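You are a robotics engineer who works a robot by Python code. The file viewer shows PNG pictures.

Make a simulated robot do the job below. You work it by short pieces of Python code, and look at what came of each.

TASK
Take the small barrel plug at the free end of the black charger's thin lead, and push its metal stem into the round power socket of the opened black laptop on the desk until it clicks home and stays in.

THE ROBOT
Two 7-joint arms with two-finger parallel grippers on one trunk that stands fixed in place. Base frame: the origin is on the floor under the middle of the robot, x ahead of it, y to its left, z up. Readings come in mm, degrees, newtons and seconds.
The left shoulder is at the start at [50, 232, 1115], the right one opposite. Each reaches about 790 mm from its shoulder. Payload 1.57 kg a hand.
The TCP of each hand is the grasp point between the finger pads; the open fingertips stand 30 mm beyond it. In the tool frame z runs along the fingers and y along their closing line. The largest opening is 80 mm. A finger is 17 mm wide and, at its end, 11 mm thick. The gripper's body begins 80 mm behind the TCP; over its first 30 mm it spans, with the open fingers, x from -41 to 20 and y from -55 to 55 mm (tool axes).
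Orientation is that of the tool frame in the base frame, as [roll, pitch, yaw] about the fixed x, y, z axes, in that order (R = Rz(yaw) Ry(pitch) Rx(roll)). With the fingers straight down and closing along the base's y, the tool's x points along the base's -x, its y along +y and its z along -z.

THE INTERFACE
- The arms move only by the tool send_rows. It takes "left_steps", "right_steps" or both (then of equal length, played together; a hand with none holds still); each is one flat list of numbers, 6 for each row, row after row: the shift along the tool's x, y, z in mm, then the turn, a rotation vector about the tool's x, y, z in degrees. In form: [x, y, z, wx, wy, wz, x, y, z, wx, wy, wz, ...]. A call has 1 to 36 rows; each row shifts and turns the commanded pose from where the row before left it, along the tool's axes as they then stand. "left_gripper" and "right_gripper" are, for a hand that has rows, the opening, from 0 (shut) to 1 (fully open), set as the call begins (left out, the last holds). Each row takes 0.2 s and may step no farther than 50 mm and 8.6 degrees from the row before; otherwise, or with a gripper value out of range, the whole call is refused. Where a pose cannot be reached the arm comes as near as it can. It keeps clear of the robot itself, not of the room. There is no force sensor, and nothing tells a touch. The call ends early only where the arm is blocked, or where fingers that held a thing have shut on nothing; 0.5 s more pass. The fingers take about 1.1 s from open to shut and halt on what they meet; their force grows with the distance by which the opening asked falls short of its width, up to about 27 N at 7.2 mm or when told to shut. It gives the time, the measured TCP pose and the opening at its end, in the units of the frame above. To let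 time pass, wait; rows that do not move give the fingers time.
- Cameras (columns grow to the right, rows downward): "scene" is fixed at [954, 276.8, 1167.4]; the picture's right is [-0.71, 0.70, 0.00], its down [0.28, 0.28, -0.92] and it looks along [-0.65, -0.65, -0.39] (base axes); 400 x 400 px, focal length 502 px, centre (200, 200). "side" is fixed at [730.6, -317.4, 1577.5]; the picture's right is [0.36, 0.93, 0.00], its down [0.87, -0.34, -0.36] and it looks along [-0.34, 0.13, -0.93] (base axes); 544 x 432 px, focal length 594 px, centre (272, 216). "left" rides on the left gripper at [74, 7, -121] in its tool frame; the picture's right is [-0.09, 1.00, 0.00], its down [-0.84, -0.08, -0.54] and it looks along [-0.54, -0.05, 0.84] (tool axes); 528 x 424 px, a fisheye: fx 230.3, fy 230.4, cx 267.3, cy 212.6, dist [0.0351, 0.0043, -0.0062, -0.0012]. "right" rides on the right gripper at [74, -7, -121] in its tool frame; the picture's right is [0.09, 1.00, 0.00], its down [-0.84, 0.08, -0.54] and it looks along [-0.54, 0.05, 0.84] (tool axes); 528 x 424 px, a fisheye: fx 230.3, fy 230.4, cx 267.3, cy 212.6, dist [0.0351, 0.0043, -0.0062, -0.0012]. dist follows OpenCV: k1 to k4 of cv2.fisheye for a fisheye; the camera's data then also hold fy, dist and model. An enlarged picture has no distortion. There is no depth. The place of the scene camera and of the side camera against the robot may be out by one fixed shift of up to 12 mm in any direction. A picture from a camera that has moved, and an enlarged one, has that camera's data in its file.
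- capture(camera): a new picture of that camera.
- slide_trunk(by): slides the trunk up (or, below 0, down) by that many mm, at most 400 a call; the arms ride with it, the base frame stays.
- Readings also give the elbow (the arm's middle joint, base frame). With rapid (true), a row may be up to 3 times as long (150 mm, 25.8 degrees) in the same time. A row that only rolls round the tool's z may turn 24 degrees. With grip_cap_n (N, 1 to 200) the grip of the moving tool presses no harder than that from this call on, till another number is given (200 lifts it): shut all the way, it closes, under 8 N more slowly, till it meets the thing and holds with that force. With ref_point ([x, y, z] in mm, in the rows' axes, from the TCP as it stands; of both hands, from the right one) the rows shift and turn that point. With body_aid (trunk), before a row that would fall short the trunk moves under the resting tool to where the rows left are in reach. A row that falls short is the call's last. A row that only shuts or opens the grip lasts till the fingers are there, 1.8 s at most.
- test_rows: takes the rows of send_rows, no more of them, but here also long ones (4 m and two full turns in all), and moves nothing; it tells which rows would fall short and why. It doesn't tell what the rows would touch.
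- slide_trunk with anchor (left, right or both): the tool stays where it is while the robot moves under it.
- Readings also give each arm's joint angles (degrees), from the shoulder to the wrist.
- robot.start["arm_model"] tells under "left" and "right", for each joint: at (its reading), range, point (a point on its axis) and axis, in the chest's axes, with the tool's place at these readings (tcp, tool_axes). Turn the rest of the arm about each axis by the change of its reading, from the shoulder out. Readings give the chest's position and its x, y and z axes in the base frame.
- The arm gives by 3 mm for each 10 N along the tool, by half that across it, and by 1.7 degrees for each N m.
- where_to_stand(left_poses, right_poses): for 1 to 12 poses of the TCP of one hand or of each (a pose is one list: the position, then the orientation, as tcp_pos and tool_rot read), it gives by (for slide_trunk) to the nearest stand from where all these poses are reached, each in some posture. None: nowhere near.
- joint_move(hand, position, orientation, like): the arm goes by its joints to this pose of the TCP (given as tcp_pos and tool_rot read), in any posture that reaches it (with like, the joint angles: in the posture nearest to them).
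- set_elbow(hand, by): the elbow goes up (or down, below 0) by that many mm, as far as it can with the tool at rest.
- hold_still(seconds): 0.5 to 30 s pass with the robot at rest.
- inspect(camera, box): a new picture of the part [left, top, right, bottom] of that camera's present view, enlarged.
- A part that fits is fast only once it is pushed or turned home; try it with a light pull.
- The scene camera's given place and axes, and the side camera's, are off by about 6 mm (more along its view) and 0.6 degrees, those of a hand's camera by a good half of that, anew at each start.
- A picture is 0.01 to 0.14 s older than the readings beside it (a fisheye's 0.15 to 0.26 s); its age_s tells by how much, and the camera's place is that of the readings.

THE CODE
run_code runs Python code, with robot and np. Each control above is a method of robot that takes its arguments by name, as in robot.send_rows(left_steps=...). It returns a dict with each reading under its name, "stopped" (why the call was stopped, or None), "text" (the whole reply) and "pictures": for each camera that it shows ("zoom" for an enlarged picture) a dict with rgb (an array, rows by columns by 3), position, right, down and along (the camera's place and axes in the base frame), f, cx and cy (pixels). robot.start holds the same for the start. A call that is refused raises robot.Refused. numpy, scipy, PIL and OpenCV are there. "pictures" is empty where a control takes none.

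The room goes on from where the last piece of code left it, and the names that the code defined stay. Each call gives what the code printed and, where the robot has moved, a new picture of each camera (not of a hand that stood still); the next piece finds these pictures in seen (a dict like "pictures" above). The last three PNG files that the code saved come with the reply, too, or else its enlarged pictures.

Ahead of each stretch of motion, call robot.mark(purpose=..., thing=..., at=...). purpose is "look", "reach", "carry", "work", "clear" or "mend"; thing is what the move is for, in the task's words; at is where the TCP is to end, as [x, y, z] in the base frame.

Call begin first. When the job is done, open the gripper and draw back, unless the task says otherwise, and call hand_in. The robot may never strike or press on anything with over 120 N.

Request:
begin()

```text
The code runs in /workdir/runs/start0.
clock: 0.0
left_tcp_pos: [474.3, 4.5, 1026.2]
left_tool_rot: [180.0, 0.0, -180.0]
left_opening: 80.0
left_joint angles: [93.3, 5.0, -70.0, 70.4, 86.2, -110.2, 65.4]
left_elbow: [344.2, 240.9, 1136.8]
right_tcp_pos: [287.2, -375.4, 981.0]
right_tool_rot: [-180.0, 0.0, 180.0]
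right_opening: 80.0
right_joint angles: [-7.8, 84.5, 28.2, 128.6, -81.3, 109.2, -141.6]
right_elbow: [66.1, -525.8, 1094.0]
trunk travel left (down, up): [-284.0, 159.0]
chest position: [-0.1, 1.3, 1114.8]
chest axes: [[1.0, 0.0, 0.0], [0.0, 1.0, 0.0], [0.0, 0.0, 1.0]]
at 0 s; pictures: scene, right, left, side
```

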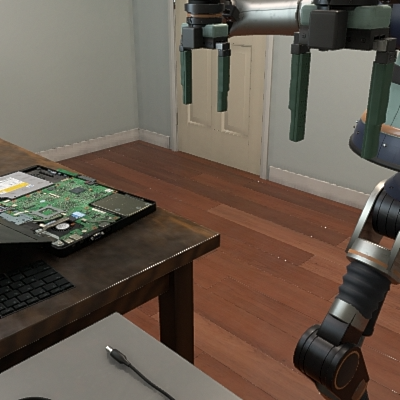

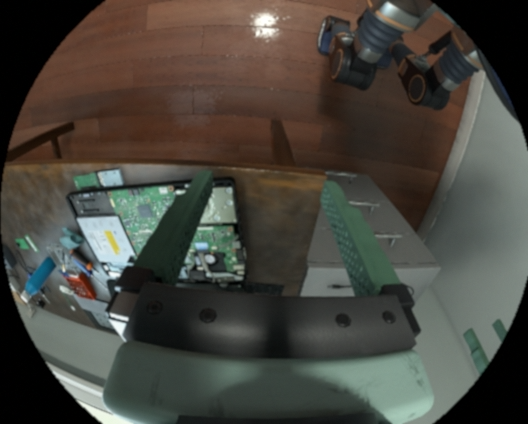

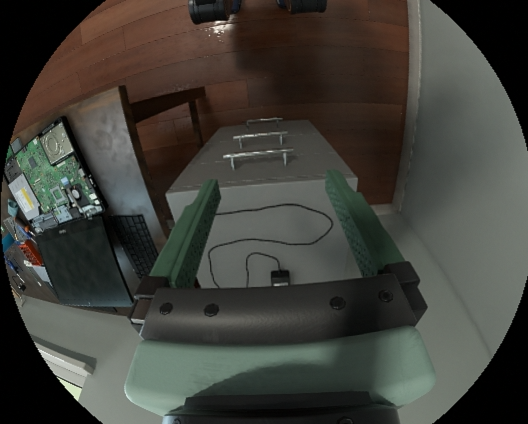

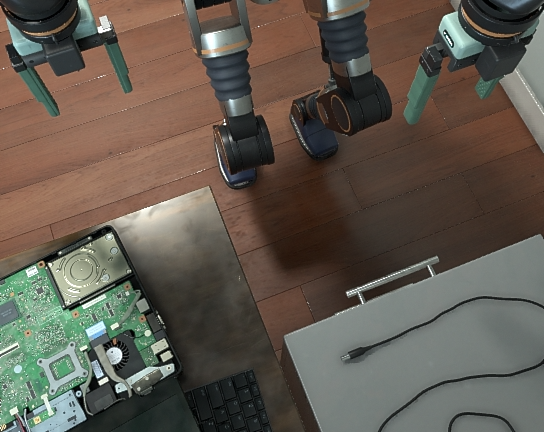

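```python
from PIL import Image
import pickle
print(robot.start.keys())
for k,v in robot.start['pictures'].items():
    print(k,{a:b for a,b in v.items() if a!='rgb'})
print(robot.start['arm_model'])
Z={}
def insp(name,cam,box):
    r=robot.inspect(camera=cam,box=box)
    p=r['pictures']['zoom']
    Z[name]=p
    Image.fromarray(p['rgb']).save(name+'.png')
    print(name,p['rgb'].shape,{a:b for a,b in p.items() if a!='rgb'})
    return p
insp('sc_lap','scene',[40,180,170,270])
insp('sc_plug','scene',[90,330,170,400])
insp('sd_plug','side',[325,325,395,385])
```

```text
dict_keys(['stopped', 'text', 'clock', 'left_tcp_pos', 'left_tool_rot', 'left_opening', 'left_joint angles', 'left_elbow', 'right_tcp_pos', 'right_tool_rot', 'right_opening', 'right_joint angles', 'right_elbow', 'trunk travel left (down, up)', 'chest position', 'chest axes', 'pictures', 'arm_model'])
scene {'position': array([ 954. ,  276.8, 1167.4]), 'right': array([-0.71  ,  0.7042,  0.    ]), 'down': array([ 0.2771,  0.2793, -0.9194]), 'along': array([-0.6474, -0.6527, -0.3934]), 'f': 502.1, 'cx': 200.0, 'cy': 200.0, 'age_s': 0.04}
right {'position': array([ 213.4, -381.6, 1102.6]), 'right': array([-9.290e-02,  9.957e-01, -4.000e-04]), 'down': array([0.8366, 0.0783, 0.5421]), 'along': array([ 0.5398,  0.05  , -0.8403]), 'f': 230.3, 'cx': 267.3, 'cy': 212.6, 'fy': 230.4, 'dist': array([ 0.0351,  0.0043, -0.0062, -0.0012]), 'model': 'fisheye', 'age_s': 0.173}
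left {'position': array([ 399.2,    9.7, 1146.2]), 'right': array([ 0.0898,  0.9959, -0.001 ]), 'down': array([ 0.838 , -0.075 ,  0.5405]), 'along': array([ 0.5382, -0.0495, -0.8414]), 'f': 230.3, 'cx': 267.3, 'cy': 212.6, 'fy': 230.4, 'dist': array([ 0.0351,  0.0043, -0.0062, -0.0012]), 'model': 'fisheye', 'age_s': 0.222}
side {'position': array([ 730.6, -317.4, 1577.5]), 'right': array([0.3618, 0.9323, 0.    ]), 'down': array([ 0.8691, -0.3373, -0.3618]), 'along': array([-0.3373,  0.1309, -0.9322]), 'f': 593.5, 'cx': 272.0, 'cy': 216.0, 'age_s': 0.051}
{'left': {'at': [93.27, 5.0, -69.96, 70.41, 86.18, -110.23, 65.42], 'range': [[-66.0, 170.0], [-23.0, 147.0], [-147.0, 147.0], [2.0, 144.0], [-164.0, 164.0], [-115.0, 115.0], [-172.0, 172.0]], 'point': [[50.0, 167.7, 0.0], [50.0, 232.1, 0.0], [137.9, 239.8, 5.0], [344.1, 239.1, 23.7], [398.2, 169.2, 53.9], [474.2, 4.0, 121.0], [474.2, 4.0, 66.0]], 'axis': [[0.0, -1.0, 0.0], [-0.057, 0.0, 0.9984], [-0.9946, -0.0872, -0.0568], [0.0834, -0.3414, -0.9362], [-0.3921, 0.8525, -0.3458], [-0.9086, -0.4178, 0.0003], [0.0002, 0.0002, 1.0]], 'slides': [False, False, False, False, False, False, False], 'tcp': [474.2, 4.0, -89.0], 'tool_axes': [[-1.0, -0.0019, 0.0002], [-0.0019, 1.0, -0.0002], [-0.0002, -0.0002, -1.0]]}, 'right': {'at': [-7.82, 84.54, 28.23, 128.63, -81.31, 109.25, -141.65], 'range': [[-66.0, 170.0], [-23.0, 147.0], [-147.0, 147.0], [2.0, 144.0], [-164.0, 164.0], [-115.0, 115.0], [-172.0, 172.0]], 'point': [[50.0, -167.7, 0.0], [50.0, -232.1, 0.0], [48.9, -320.0, -8.3], [64.9, -526.2, -20.8], [143.9, -488.8, 12.1], [287.3, -375.2, 76.0], [287.3, -375.2, 21.0]], 'axis': [[0.0, -1.0, 0.0], [-0.9907, 0.0, 0.1361], [-0.0129, -0.9955, -0.0943], [-0.3493, -0.0838, 0.9333], [0.74, 0.5862, 0.3296], [-0.6209, 0.7839, -0.0001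], [0.0001, 0.0, -1.0]], 'slides': [False, False, False, False, False, False, False], 'tcp': [287.3, -375.2, -134.0], 'tool_axes': [[-1.0, -0.0006, -0.0001], [-0.0006, 1.0, 0.0], [0.0001, 0.0, -1.0]]}}
sc_lap (400, 400, 3) {'position': array([ 954. ,  276.8, 1167.4]), 'right': array([-0.71  ,  0.7042,  0.    ]), 'down': array([ 0.2771,  0.2793, -0.9194]), 'along': array([-0.6474, -0.6527, -0.3934]), 'f': 1544.9, 'cx': 492.3, 'cy': 123.1, 'age_s': 0.04}
sc_plug (400, 400, 3) {'position': array([ 954. ,  276.8, 1167.4]), 'right': array([-0.71  ,  0.7042,  0.    ]), 'down': array([ 0.2771,  0.2793, -0.9194]), 'along': array([-0.6474, -0.6527, -0.3934]), 'f': 2510.5, 'cx': 550.0, 'cy': -600.0, 'age_s': 0.04}
sd_plug (432, 544, 3) {'position': array([ 730.6, -317.4, 1577.5]), 'right': array([0.3618, 0.9323, 0.    ]), 'down': array([ 0.8691, -0.3373, -0.3618]), 'along': array([-0.3373,  0.1309, -0.9322]), 'f': 4272.9, 'cx': -361.6, 'cy': -784.8, 'age_s': 0.051}
at 0 s; pictures: sc_lap.png, sc_plug.png, sd_plug.png
```

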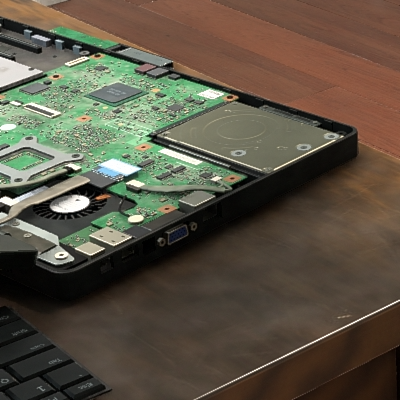

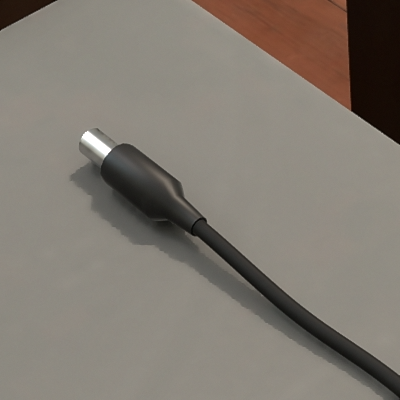

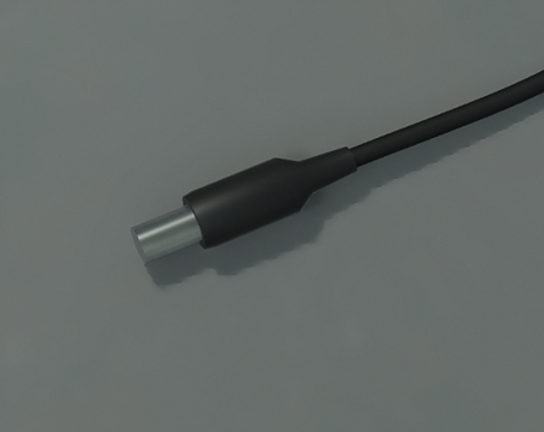

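```python
def bright(name,g=0.5,sc=2):
    a=Z[name]['rgb'].astype(float)/255
    im=Image.fromarray((a**g*255).astype(np.uint8))
    im=im.resize((im.width*sc,im.height*sc),Image.BICUBIC)
    im.save(name+'.png')
insp('sc_a','scene',[58,228,108,278]);bright('sc_a')
insp('sc_b','scene',[90,205,140,255]);bright('sc_b')
insp('sd_a','side',[115,290,205,400]);bright('sd_a',0.7)
```

```text
sc_a (400, 400, 3) {'position': array([ 954. ,  276.8, 1167.4]), 'right': array([-0.71  ,  0.7042,  0.    ]), 'down': array([ 0.2771,  0.2793, -0.9194]), 'along': array([-0.6474, -0.6527, -0.3934]), 'f': 4016.7, 'cx': 1136.0, 'cy': -224.0, 'age_s': 0.04}
sc_b (400, 400, 3) {'position': array([ 954. ,  276.8, 1167.4]), 'right': array([-0.71  ,  0.7042,  0.    ]), 'down': array([ 0.2771,  0.2793, -0.9194]), 'along': array([-0.6474, -0.6527, -0.3934]), 'f': 4016.7, 'cx': 880.0, 'cy': -40.0, 'age_s': 0.04}
sd_a (432, 544, 3) {'position': array([ 730.6, -317.4, 1577.5]), 'right': array([0.3618, 0.9323, 0.    ]), 'down': array([ 0.8691, -0.3373, -0.3618]), 'along': array([-0.3373,  0.1309, -0.9322]), 'f': 2330.7, 'cx': 711.9, 'cy': -290.6, 'age_s': 0.051}
at 0 s; pictures: sc_a.png, sc_b.png, sd_a.png
```

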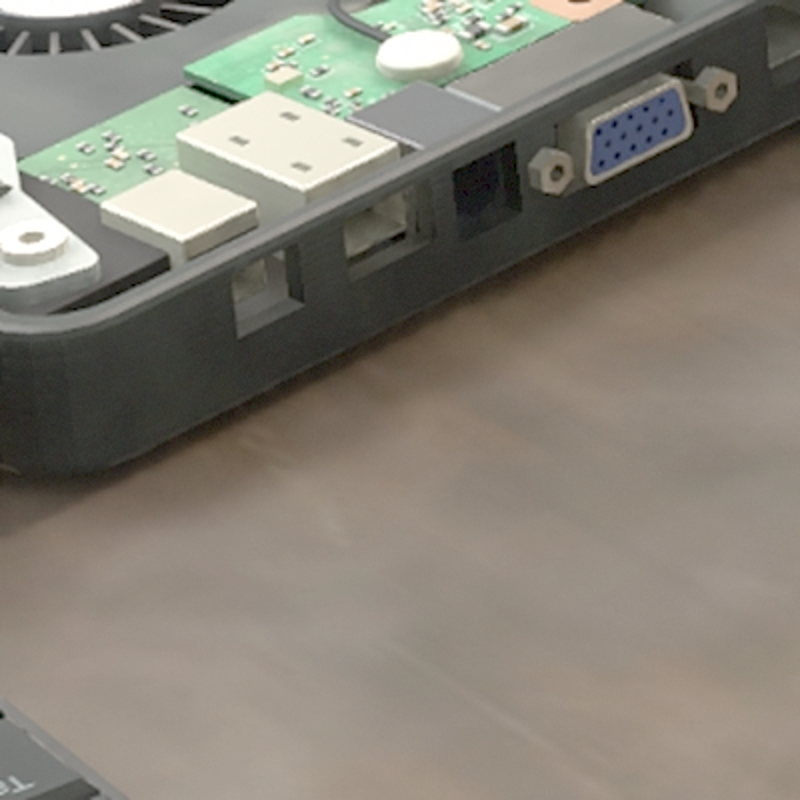

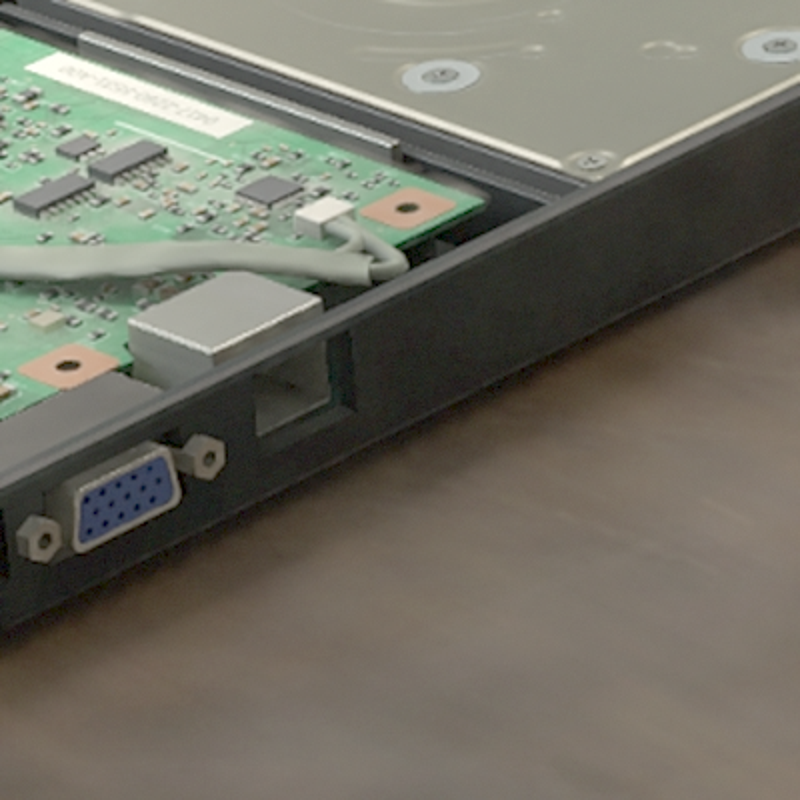

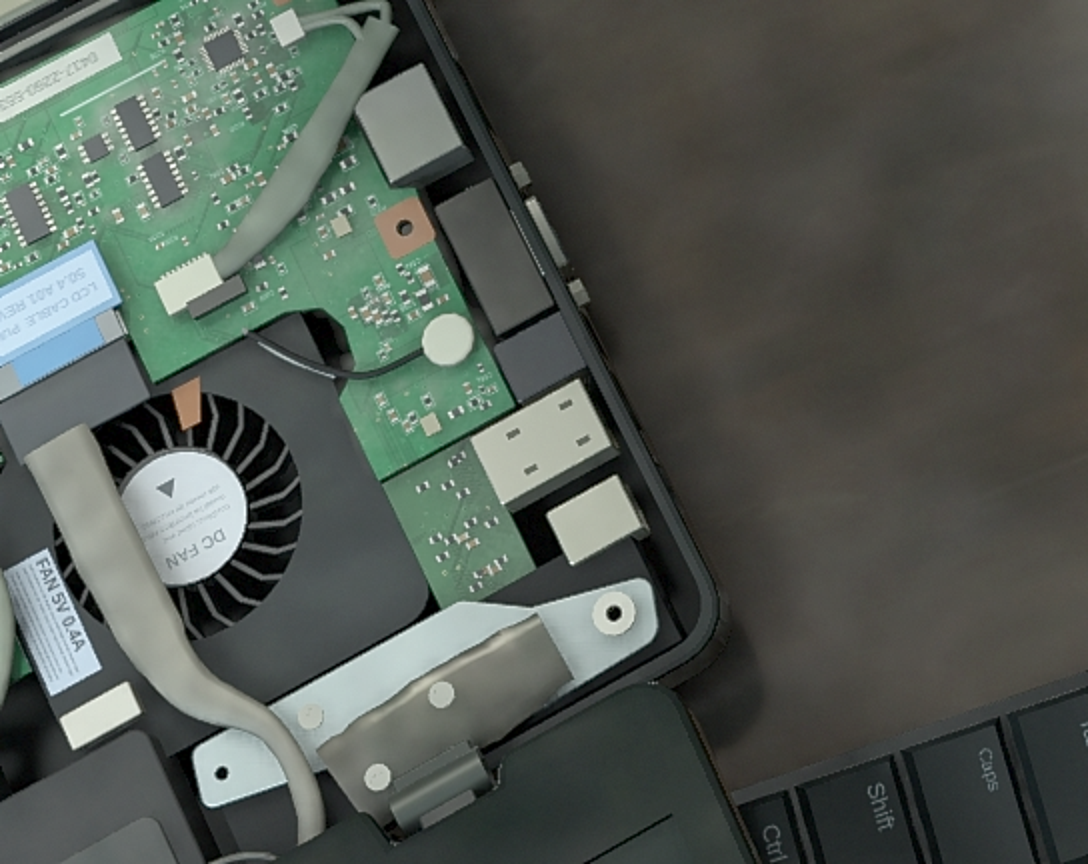

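```python
def insp_avg(name,cam,box,n=4):
    acc=[]
    for i in range(n):
        p=robot.inspect(camera=cam,box=box)['pictures']['zoom']
        acc.append(p['rgb'].astype(float))
    p=dict(p); p['rgb']=np.mean(acc,0)
    Z[name]=p
    print(name,p['rgb'].shape,p['f'],p['cx'],p['cy'],'std',np.std(acc,0).mean())
    return p
def show(name,g=0.6,sc=2,top=255):
    a=np.clip(Z[name]['rgb'].astype(float)/top,0,1)
    im=Image.fromarray((a**g*255).astype(np.uint8))
    im=im.resize((int(im.width*sc),int(im.height*sc)),Image.BICUBIC)
    im.save(name+'.png')
insp_avg('sc_s','scene',[78,230,98,250]);show('sc_s',0.7,2,70)
insp_avg('sd_s','side',[145,315,180,350]);show('sd_s',0.7,2,200)
insp_avg('l_s','left',[75,165,115,205]);show('l_s',0.6,2,150)
```

```text
sc_s (400, 400, 3) 8033.5 1992.0 -440.0 std 0.6340986996596029
sd_s (432, 544, 3) 7324.9 1623.5 -1221.9 std 0.6331067935485115
l_s (528, 528, 3) 1652.6 1788.2 516.5 std 3.353014136521774
at 0 s; pictures: sc_s.png, sd_s.png, l_s.png
```

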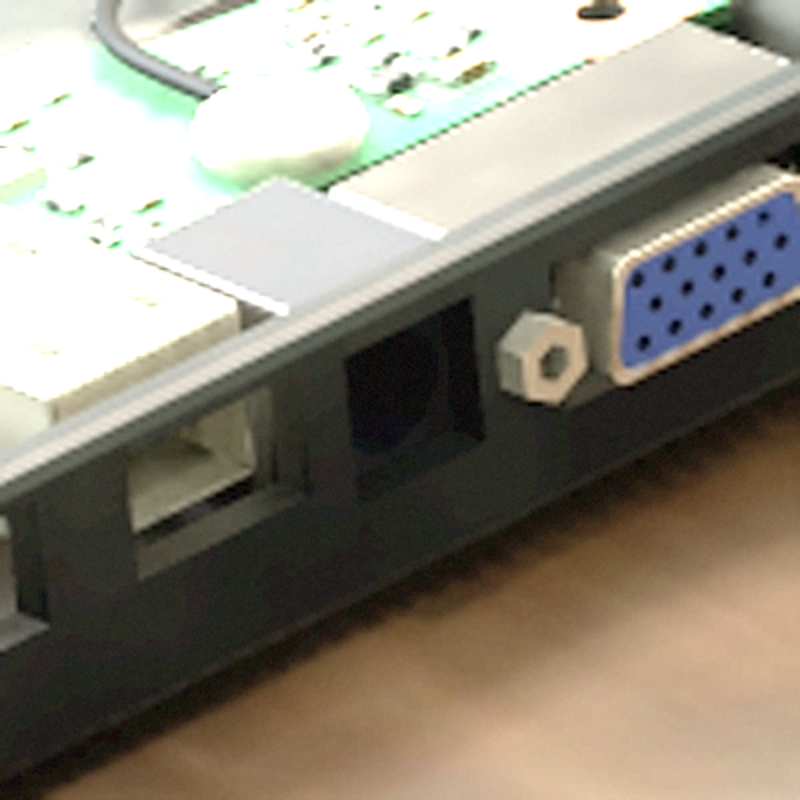

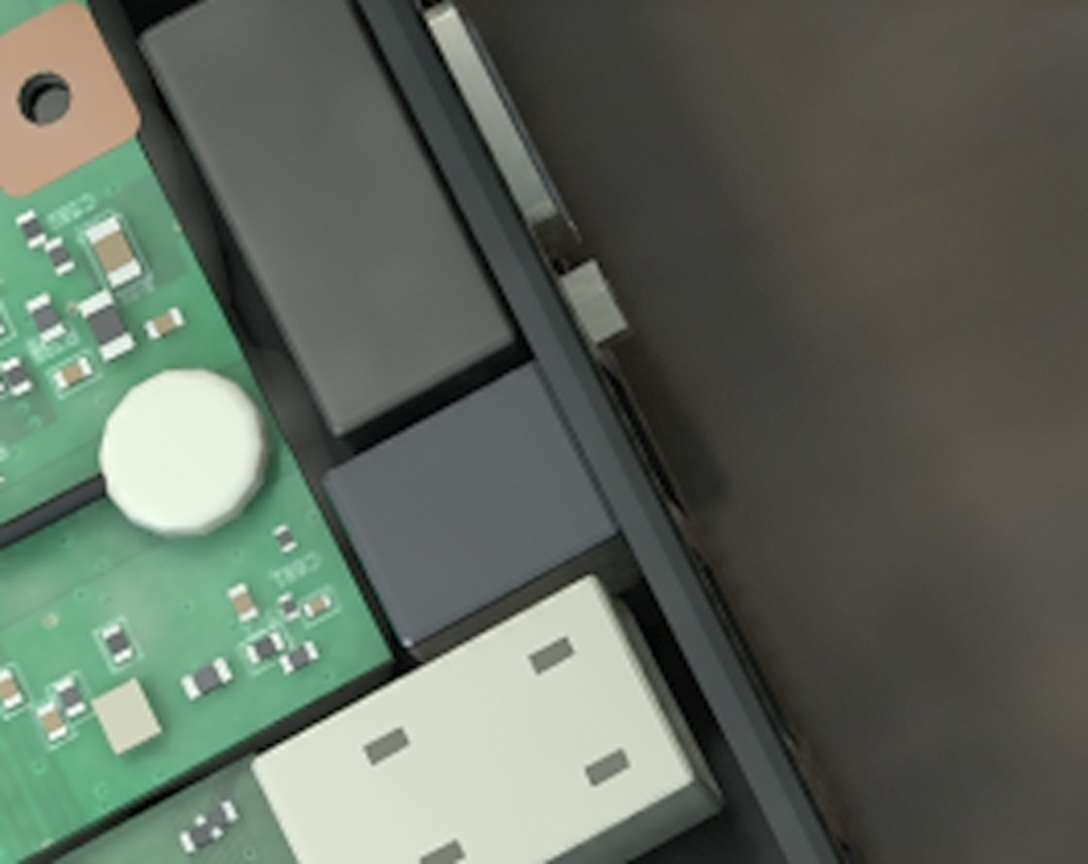

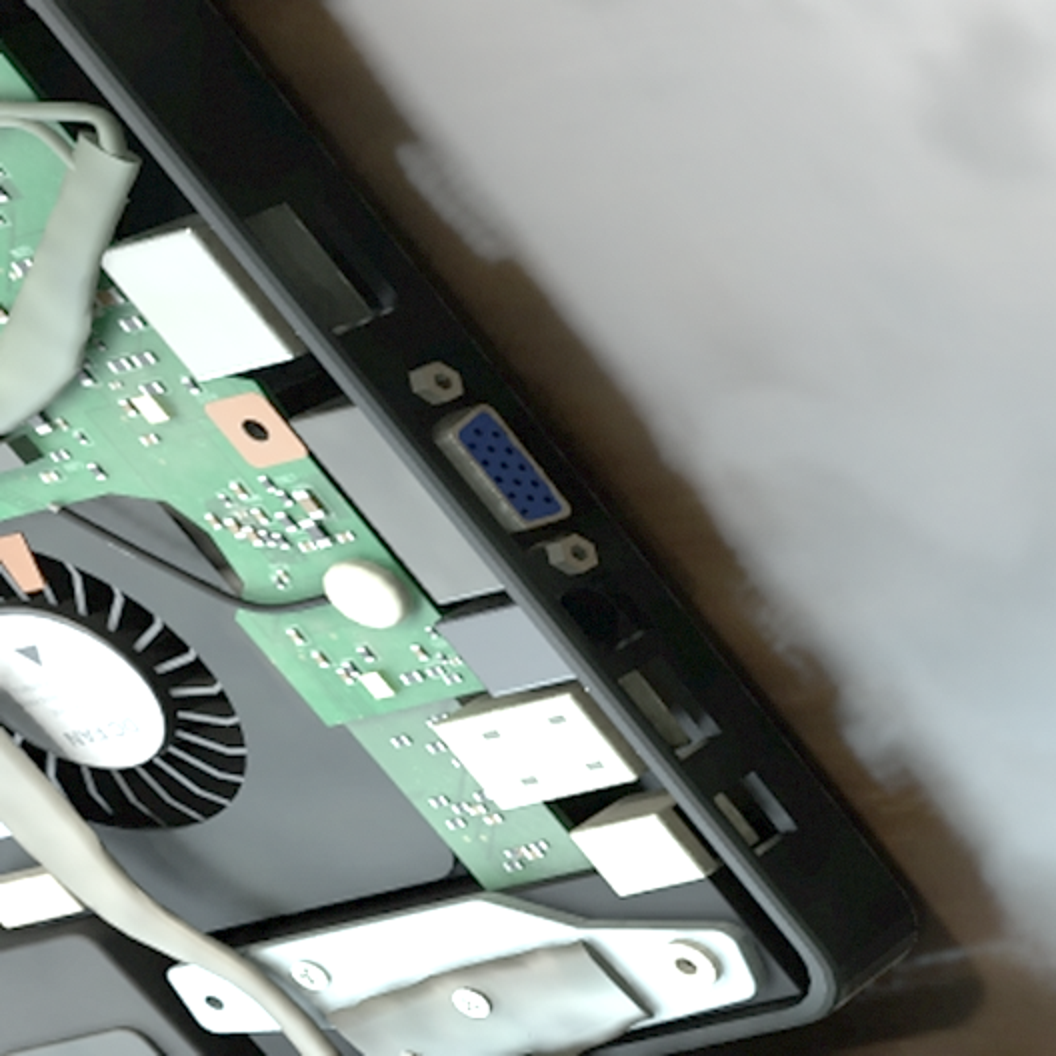

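```python
print({a:b for a,b in Z['l_s'].items() if a!='rgb'})
insp_avg('r_s','right',[215,235,260,285]);show('r_s',0.6,2,220)
insp_avg('r_p','right',[322,268,358,304]);show('r_p',0.8,2,200)
insp_avg('l_p','left',[160,170,360,300],2);show('l_p',0.8,2,200)
for n in ['r_s','r_p','l_p']: print({a:b for a,b in Z[n].items() if a!='rgb'})
```

```text
{'position': array([ 399.2,    9.7, 1146.2]), 'right': array([ 0.0898,  0.9959, -0.001 ]), 'down': array([ 0.838 , -0.075 ,  0.5405]), 'along': array([ 0.5382, -0.0495, -0.8414]), 'f': 1652.6, 'cx': 1788.2, 'cy': 516.5, 'age_s': 0.222}
r_s (528, 528, 3) 1969.7 529.5 -156.4 std 6.0410801300190755
r_p (528, 528, 3) 1969.7 -406.9 -412.9 std 2.004930197101159
l_p (528, 528, 3) 546.2 285.5 202.3 std 1.0660505385292318
{'position': array([ 213.4, -381.6, 1102.6]), 'right': array([-9.290e-02,  9.957e-01, -4.000e-04]), 'down': array([0.8366, 0.0783, 0.5421]), 'along': array([ 0.5398,  0.05  , -0.8403]), 'f': 1969.7, 'cx': 529.5, 'cy': -156.4, 'age_s': 0.173}
{'position': array([ 213.4, -381.6, 1102.6]), 'right': array([-9.290e-02,  9.957e-01, -4.000e-04]), 'down': array([0.8366, 0.0783, 0.5421]), 'along': array([ 0.5398,  0.05  , -0.8403]), 'f': 1969.7, 'cx': -406.9, 'cy': -412.9, 'age_s': 0.173}
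{'position': array([ 399.2,    9.7, 1146.2]), 'right': array([ 0.0898,  0.9959, -0.001 ]), 'down': array([ 0.838 , -0.075 ,  0.5405]), 'along': array([ 0.5382, -0.0495, -0.8414]), 'f': 546.2, 'cx': 285.5, 'cy': 202.3, 'age_s': 0.222}
at 0 s; pictures: r_s.png, r_p.png, l_p.png
```

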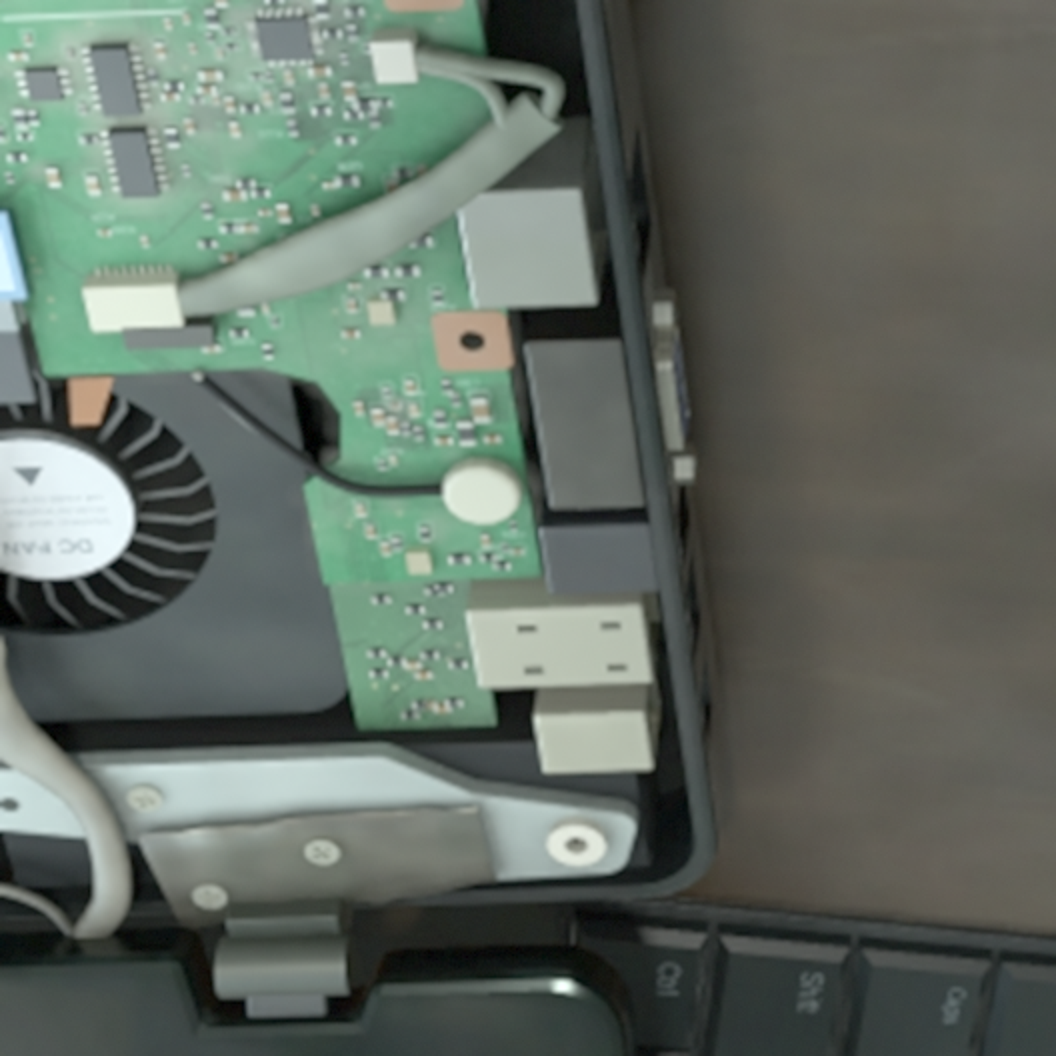

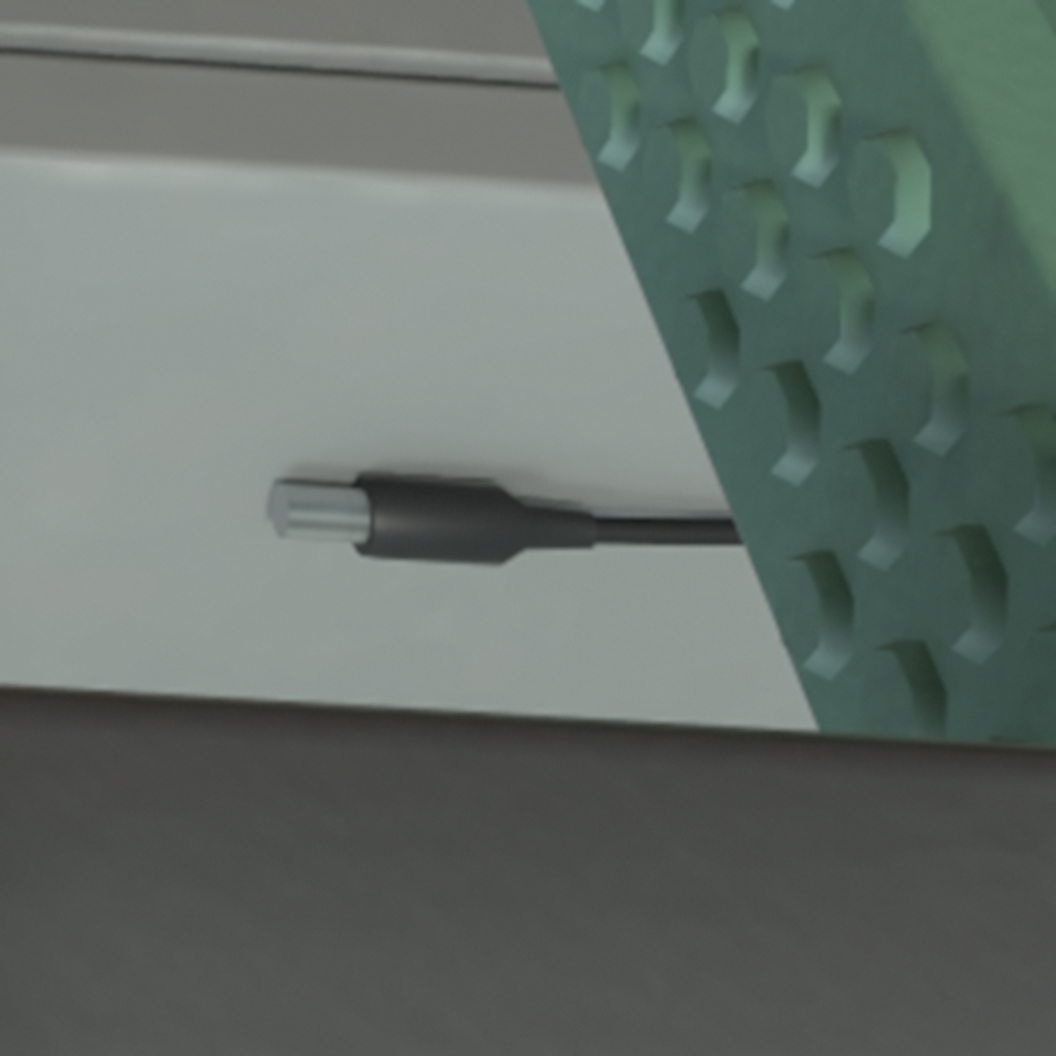

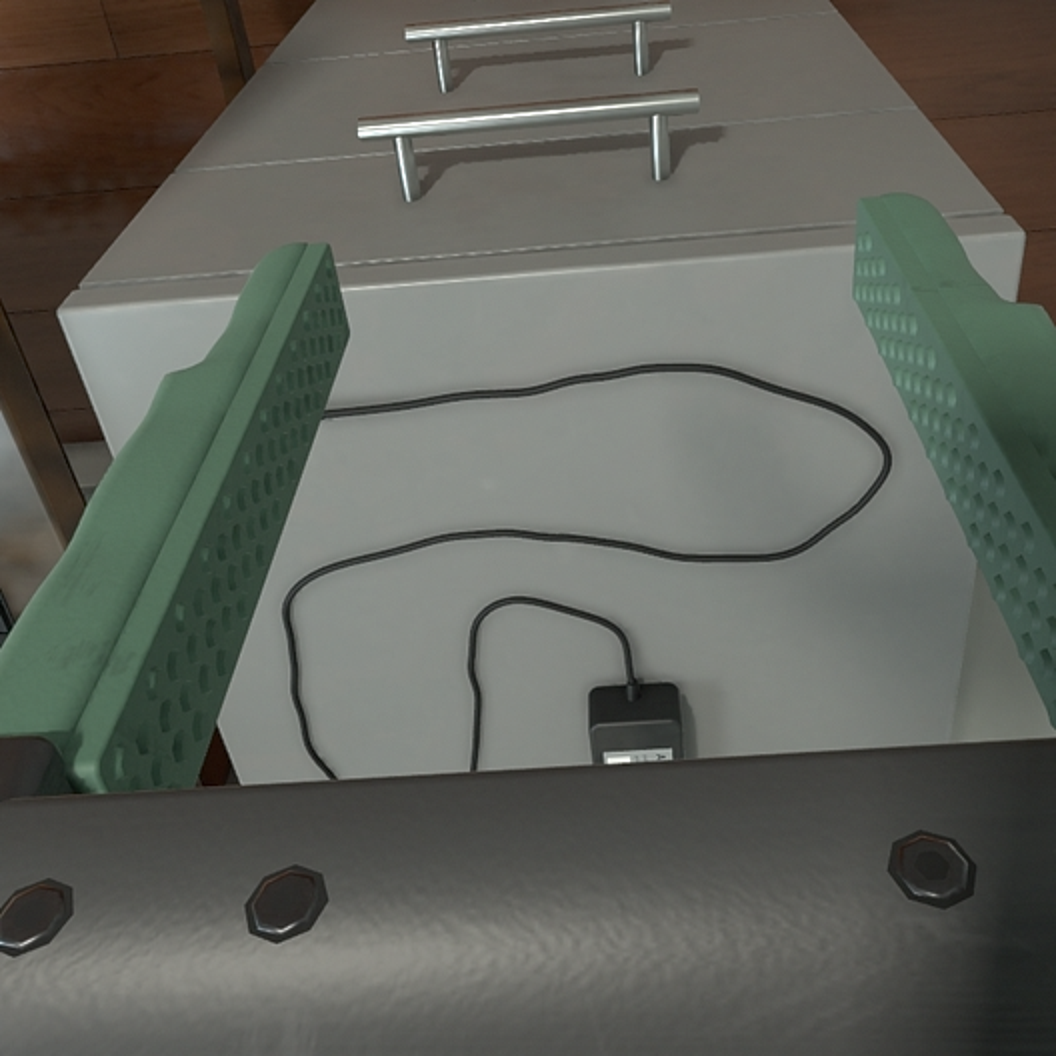

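```python
from scipy.spatial.transform import Rotation as Rot
from scipy.optimize import least_squares
np.set_printoptions(precision=2,suppress=True,linewidth=150)
for k,v in robot.start['pictures'].items(): Z[k+'0']=v
def ray(n,x,y,s=2):
    p=Z[n]; d=p['right']*(x/s-p['cx'])/p['f']+p['down']*(y/s-p['cy'])/p['f']+p['along']
    return np.array(p['position']),d/np.linalg.norm(d)
def tri(obs):
    A=np.zeros((3,3));b=np.zeros(3);rs=[ray(*o) for o in obs]
    for o,d in rs:
        M=np.eye(3)-np.outer(d,d);A+=M;b+=M@o
    X=np.linalg.solve(A,b)
    return X,np.array([np.linalg.norm(np.cross(X-o,d)) for o,d in rs])
def proj(n,X,s=2):
    p=Z[n];v=np.array(X)-p['position'];z=v@p['along']
    return np.array([(v@p['right'])/z*p['f']+p['cx'],(v@p['down'])/z*p['f']+p['cy']])*s
def onz(o,z):
    a,d=ray(*o);return a+d*(z-a[2])/d[2]
F={
'pad':[('sc_b',68,366),('sd_a',404,228),('l_s',256,430),('r_s',472,341)],
'hinge':[('sc_a',31,238),('sd_a',614,612),('l_s',686,964),('r_s',576,845)],
'nut1':[('sc_s',555,361),('l_s',578,553),('sd_s',612,293),('r_s',693,467)],
'nut2':[('sc_b',209,457),('l_s',443,381)],
'u1':[('sc_a',290,117),('sd_s',386,745),('l_s',491,734),('r_s',527,628)],
'u2':[('sc_a',352,142),('sd_s',551,655),('l_s',557,719),('r_s',610,625)],
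'u3':[('sc_a',301,166),('sd_s',606,767),('l_s',594,765),('r_s',617,667)],
'u4':[('sc_a',238,141),('sd_a',531,469),('l_s',529,781),('r_s',534,670)],
'tip':[('sc_plug',87,139,1),('sd_plug',138,244,1),('r_p',278,508)],
'tail':[('sc_plug',199,226,1),('sd_plug',352,158,1),('r_p',593,530)],
'cab':[('scene0',116,312,1),('side0',284,336,1),('l_p',58,311)],
'desk':[('scene0',219,234,1),('side0',210,186,1)],
}
for k,o in F.items(): print(k,*tri(o))
```

```text
pad [ 519.94 -420.95  767.4 ] [5.81 6.36 8.47 2.5 ]
hinge [ 596.47 -406.26  771.98] [5.65 6.37 8.36 2.74]
nut1 [ 540.71 -395.08  763.19] [5.52 8.49 6.45 2.6 ]
nut2 [ 519.35 -396.39  762.3 ] [6.79 6.79]
u1 [ 561.44 -413.35  770.57] [5.68 6.3  8.34 2.56]
u2 [ 560.02 -403.52  770.63] [5.67 6.27 8.38 2.48]
u3 [ 566.87 -402.51  770.69] [5.67 6.27 8.34 2.53]
u4 [ 568.36 -412.35  770.63] [5.7  6.36 8.3  2.54]
tip [ 663.26 -184.56  730.54] [4.07 4.02 2.31]
tail [ 662.92 -138.39  730.54] [3.55 3.84 2.51]
cab [ 603.6  -245.27  719.3 ] [6.4  5.29 8.13]
desk [ 355.92 -273.5   754.33] [2.95 2.95]
at 0 s; pictures: none, as the robot has not moved
```

```python
insp_avg('sc_rf','scene',[175,70,235,130],2);show('sc_rf',0.6,2.5,200)
insp_avg('sc_lf1','scene',[275,110,320,155],2);show('sc_lf1',0.6,2,200)
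insp_avg('sc_lf2','scene',[350,125,395,170],2);show('sc_lf2',0.6,2,200)
```

```text
sc_rf (400, 400, 3) 3347.3 166.7 866.7 std 0.423790625
sc_lf1 (400, 400, 3) 4463.0 -666.7 800.0 std 0.42123125
sc_lf2 (400, 400, 3) 4463.0 -1333.3 666.7 std 0.42273020833333336
at 0 s; pictures: sc_rf.png, sc_lf1.png, sc_lf2.png
```

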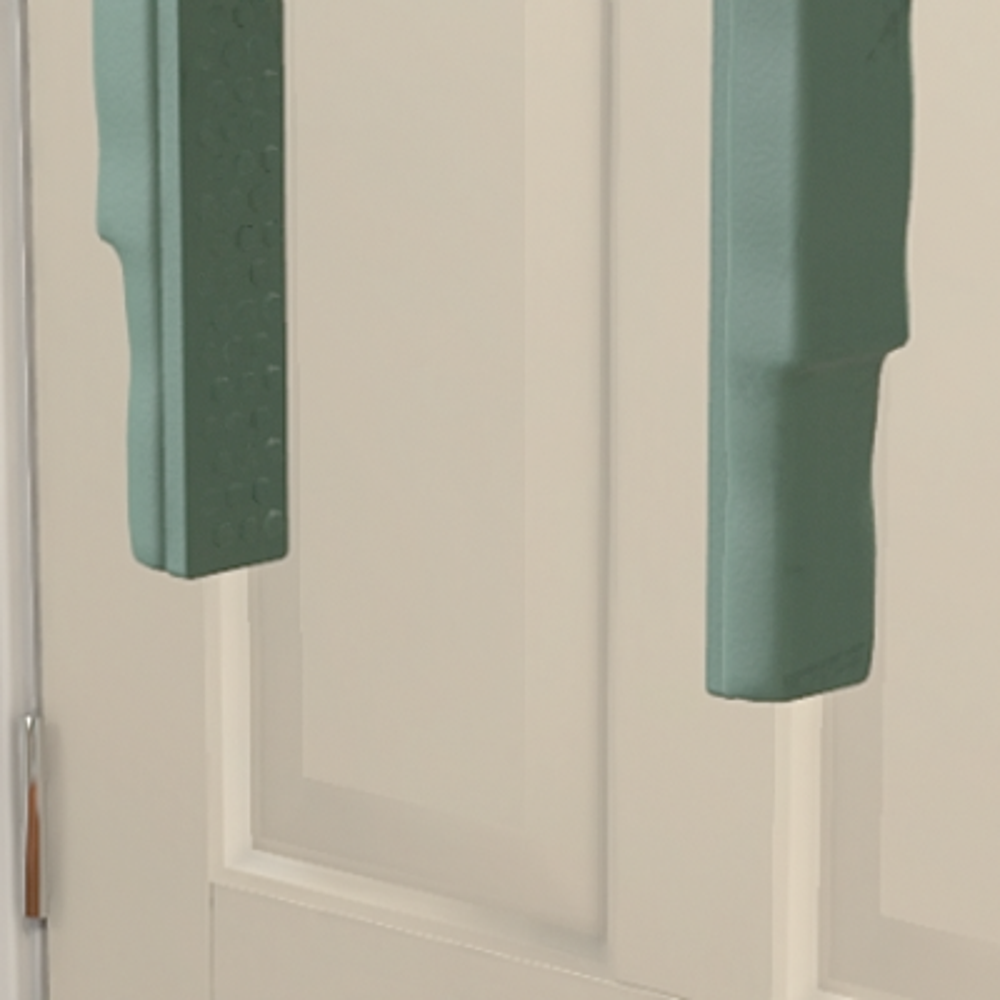

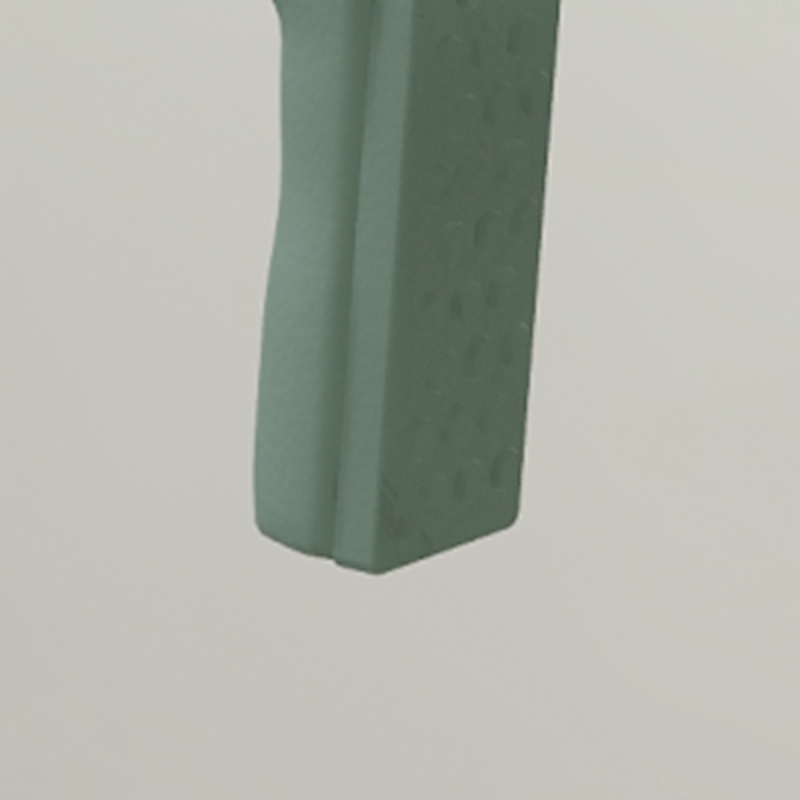

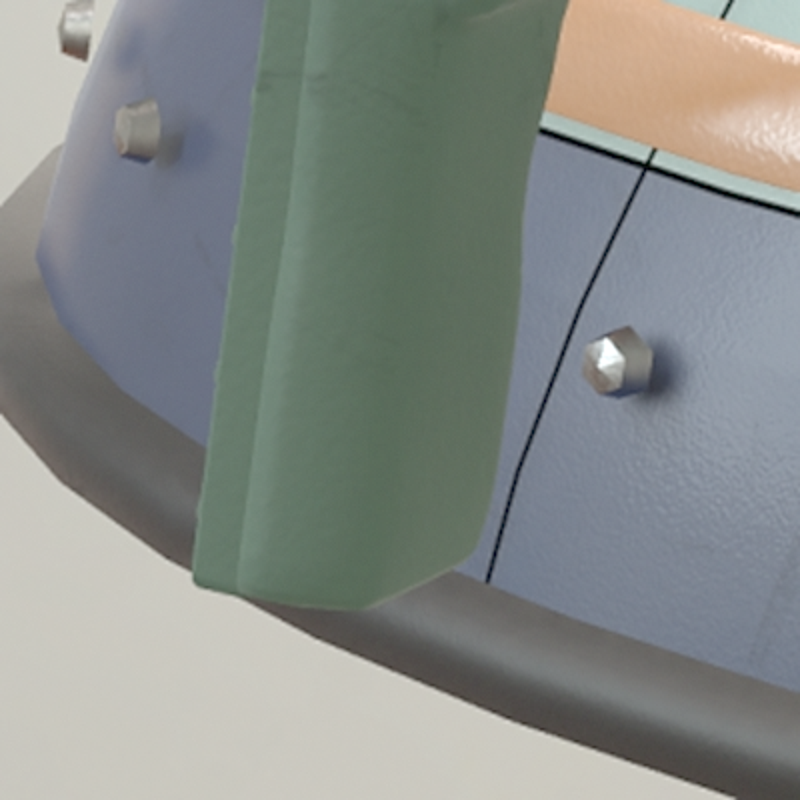

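```python
insp_avg('sd_rf','side',[30,50,145,130],2);show('sd_rf',0.7,2,200)
insp_avg('sd_lf','side',[395,60,505,135],2);show('sd_lf',0.7,2,200)
insp_avg('sd_cab','side',[275,240,450,370],2);show('sd_cab',0.8,2,220)
```

```text
sd_rf (432, 544, 3) 2807.3 1144.8 812.0 std 0.42232604847494554
sd_lf (432, 544, 3) 2934.9 -608.3 802.0 std 0.4227629130355846
sd_cab (432, 544, 3) 1844.8 -9.3 -60.7 std 0.42158564814814814
at 0 s; pictures: sd_rf.png, sd_lf.png, sd_cab.png
```

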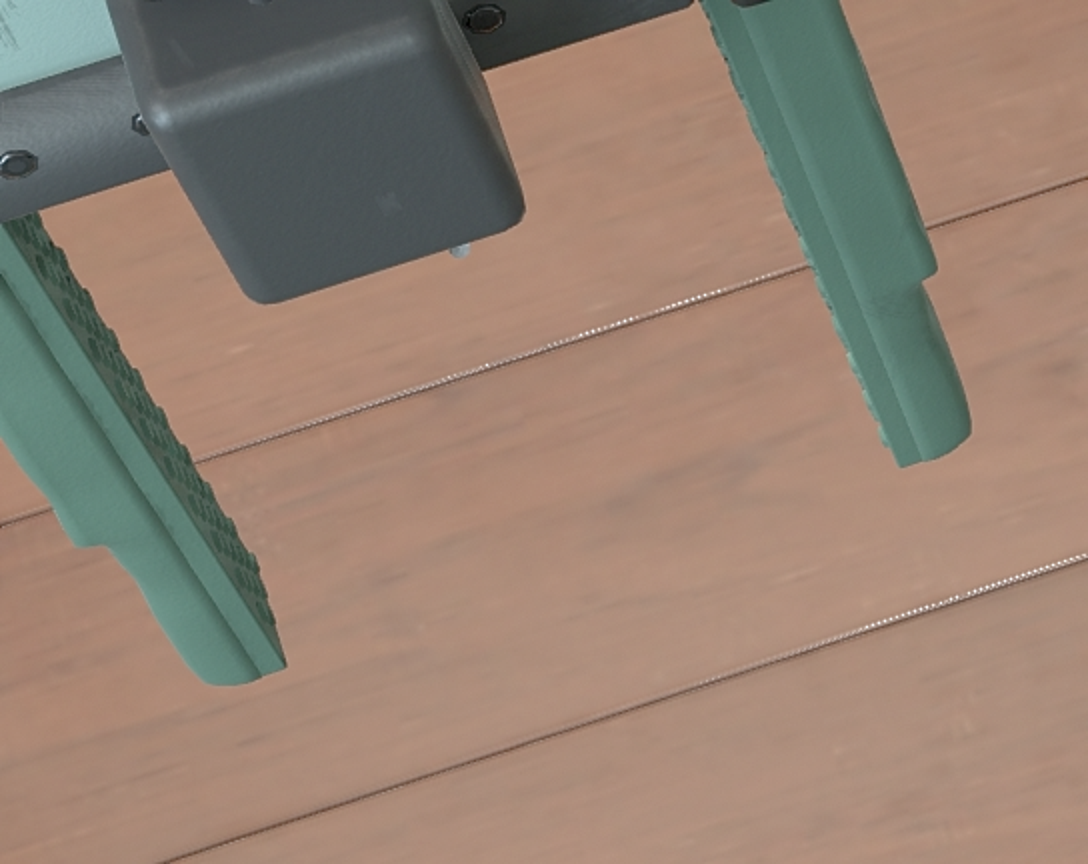

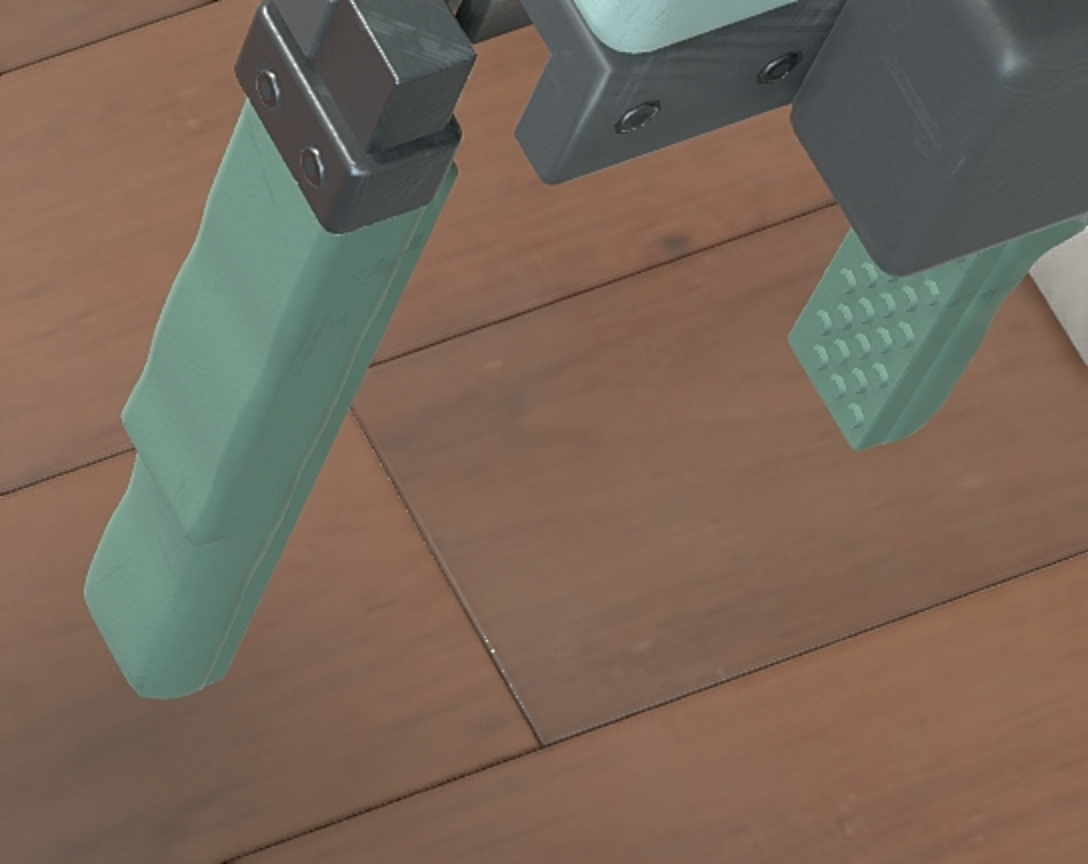

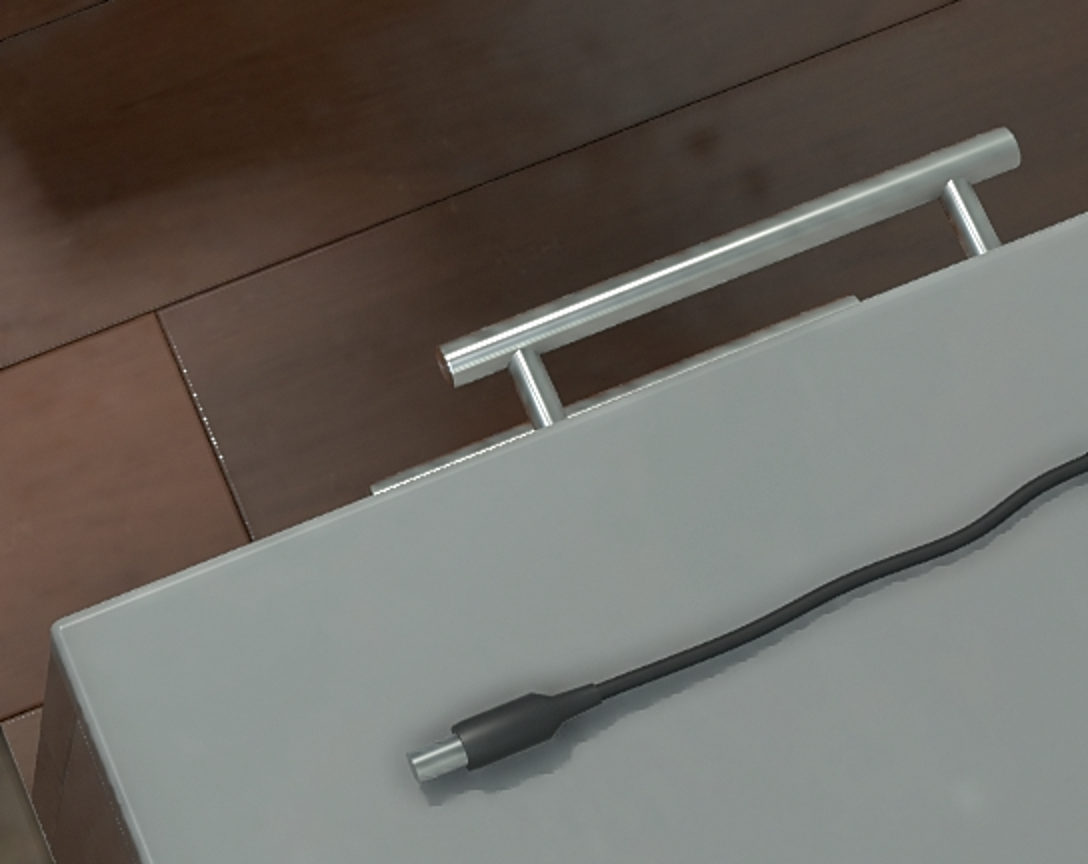

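```python
insp_avg('r_f','right',[180,150,360,240],4);show('r_f',0.7,2,200)
insp_avg('r_lap','right',[150,170,260,280],4);show('r_lap',0.7,2,240)
insp_avg('sd_lap','side',[0,220,200,430],2);show('sd_lap',0.8,2,240)
```

```text
r_f (528, 528, 3) 629.6 255.1 316.4 std 3.02942396336719
r_lap (528, 528, 3) 983.9 559.1 203.0 std 3.1772219759524485
sd_lap (432, 544, 3) 1220.8 559.5 -8.2 std 0.41954741966230935
at 0 s; pictures: r_f.png, r_lap.png, sd_lap.png
```

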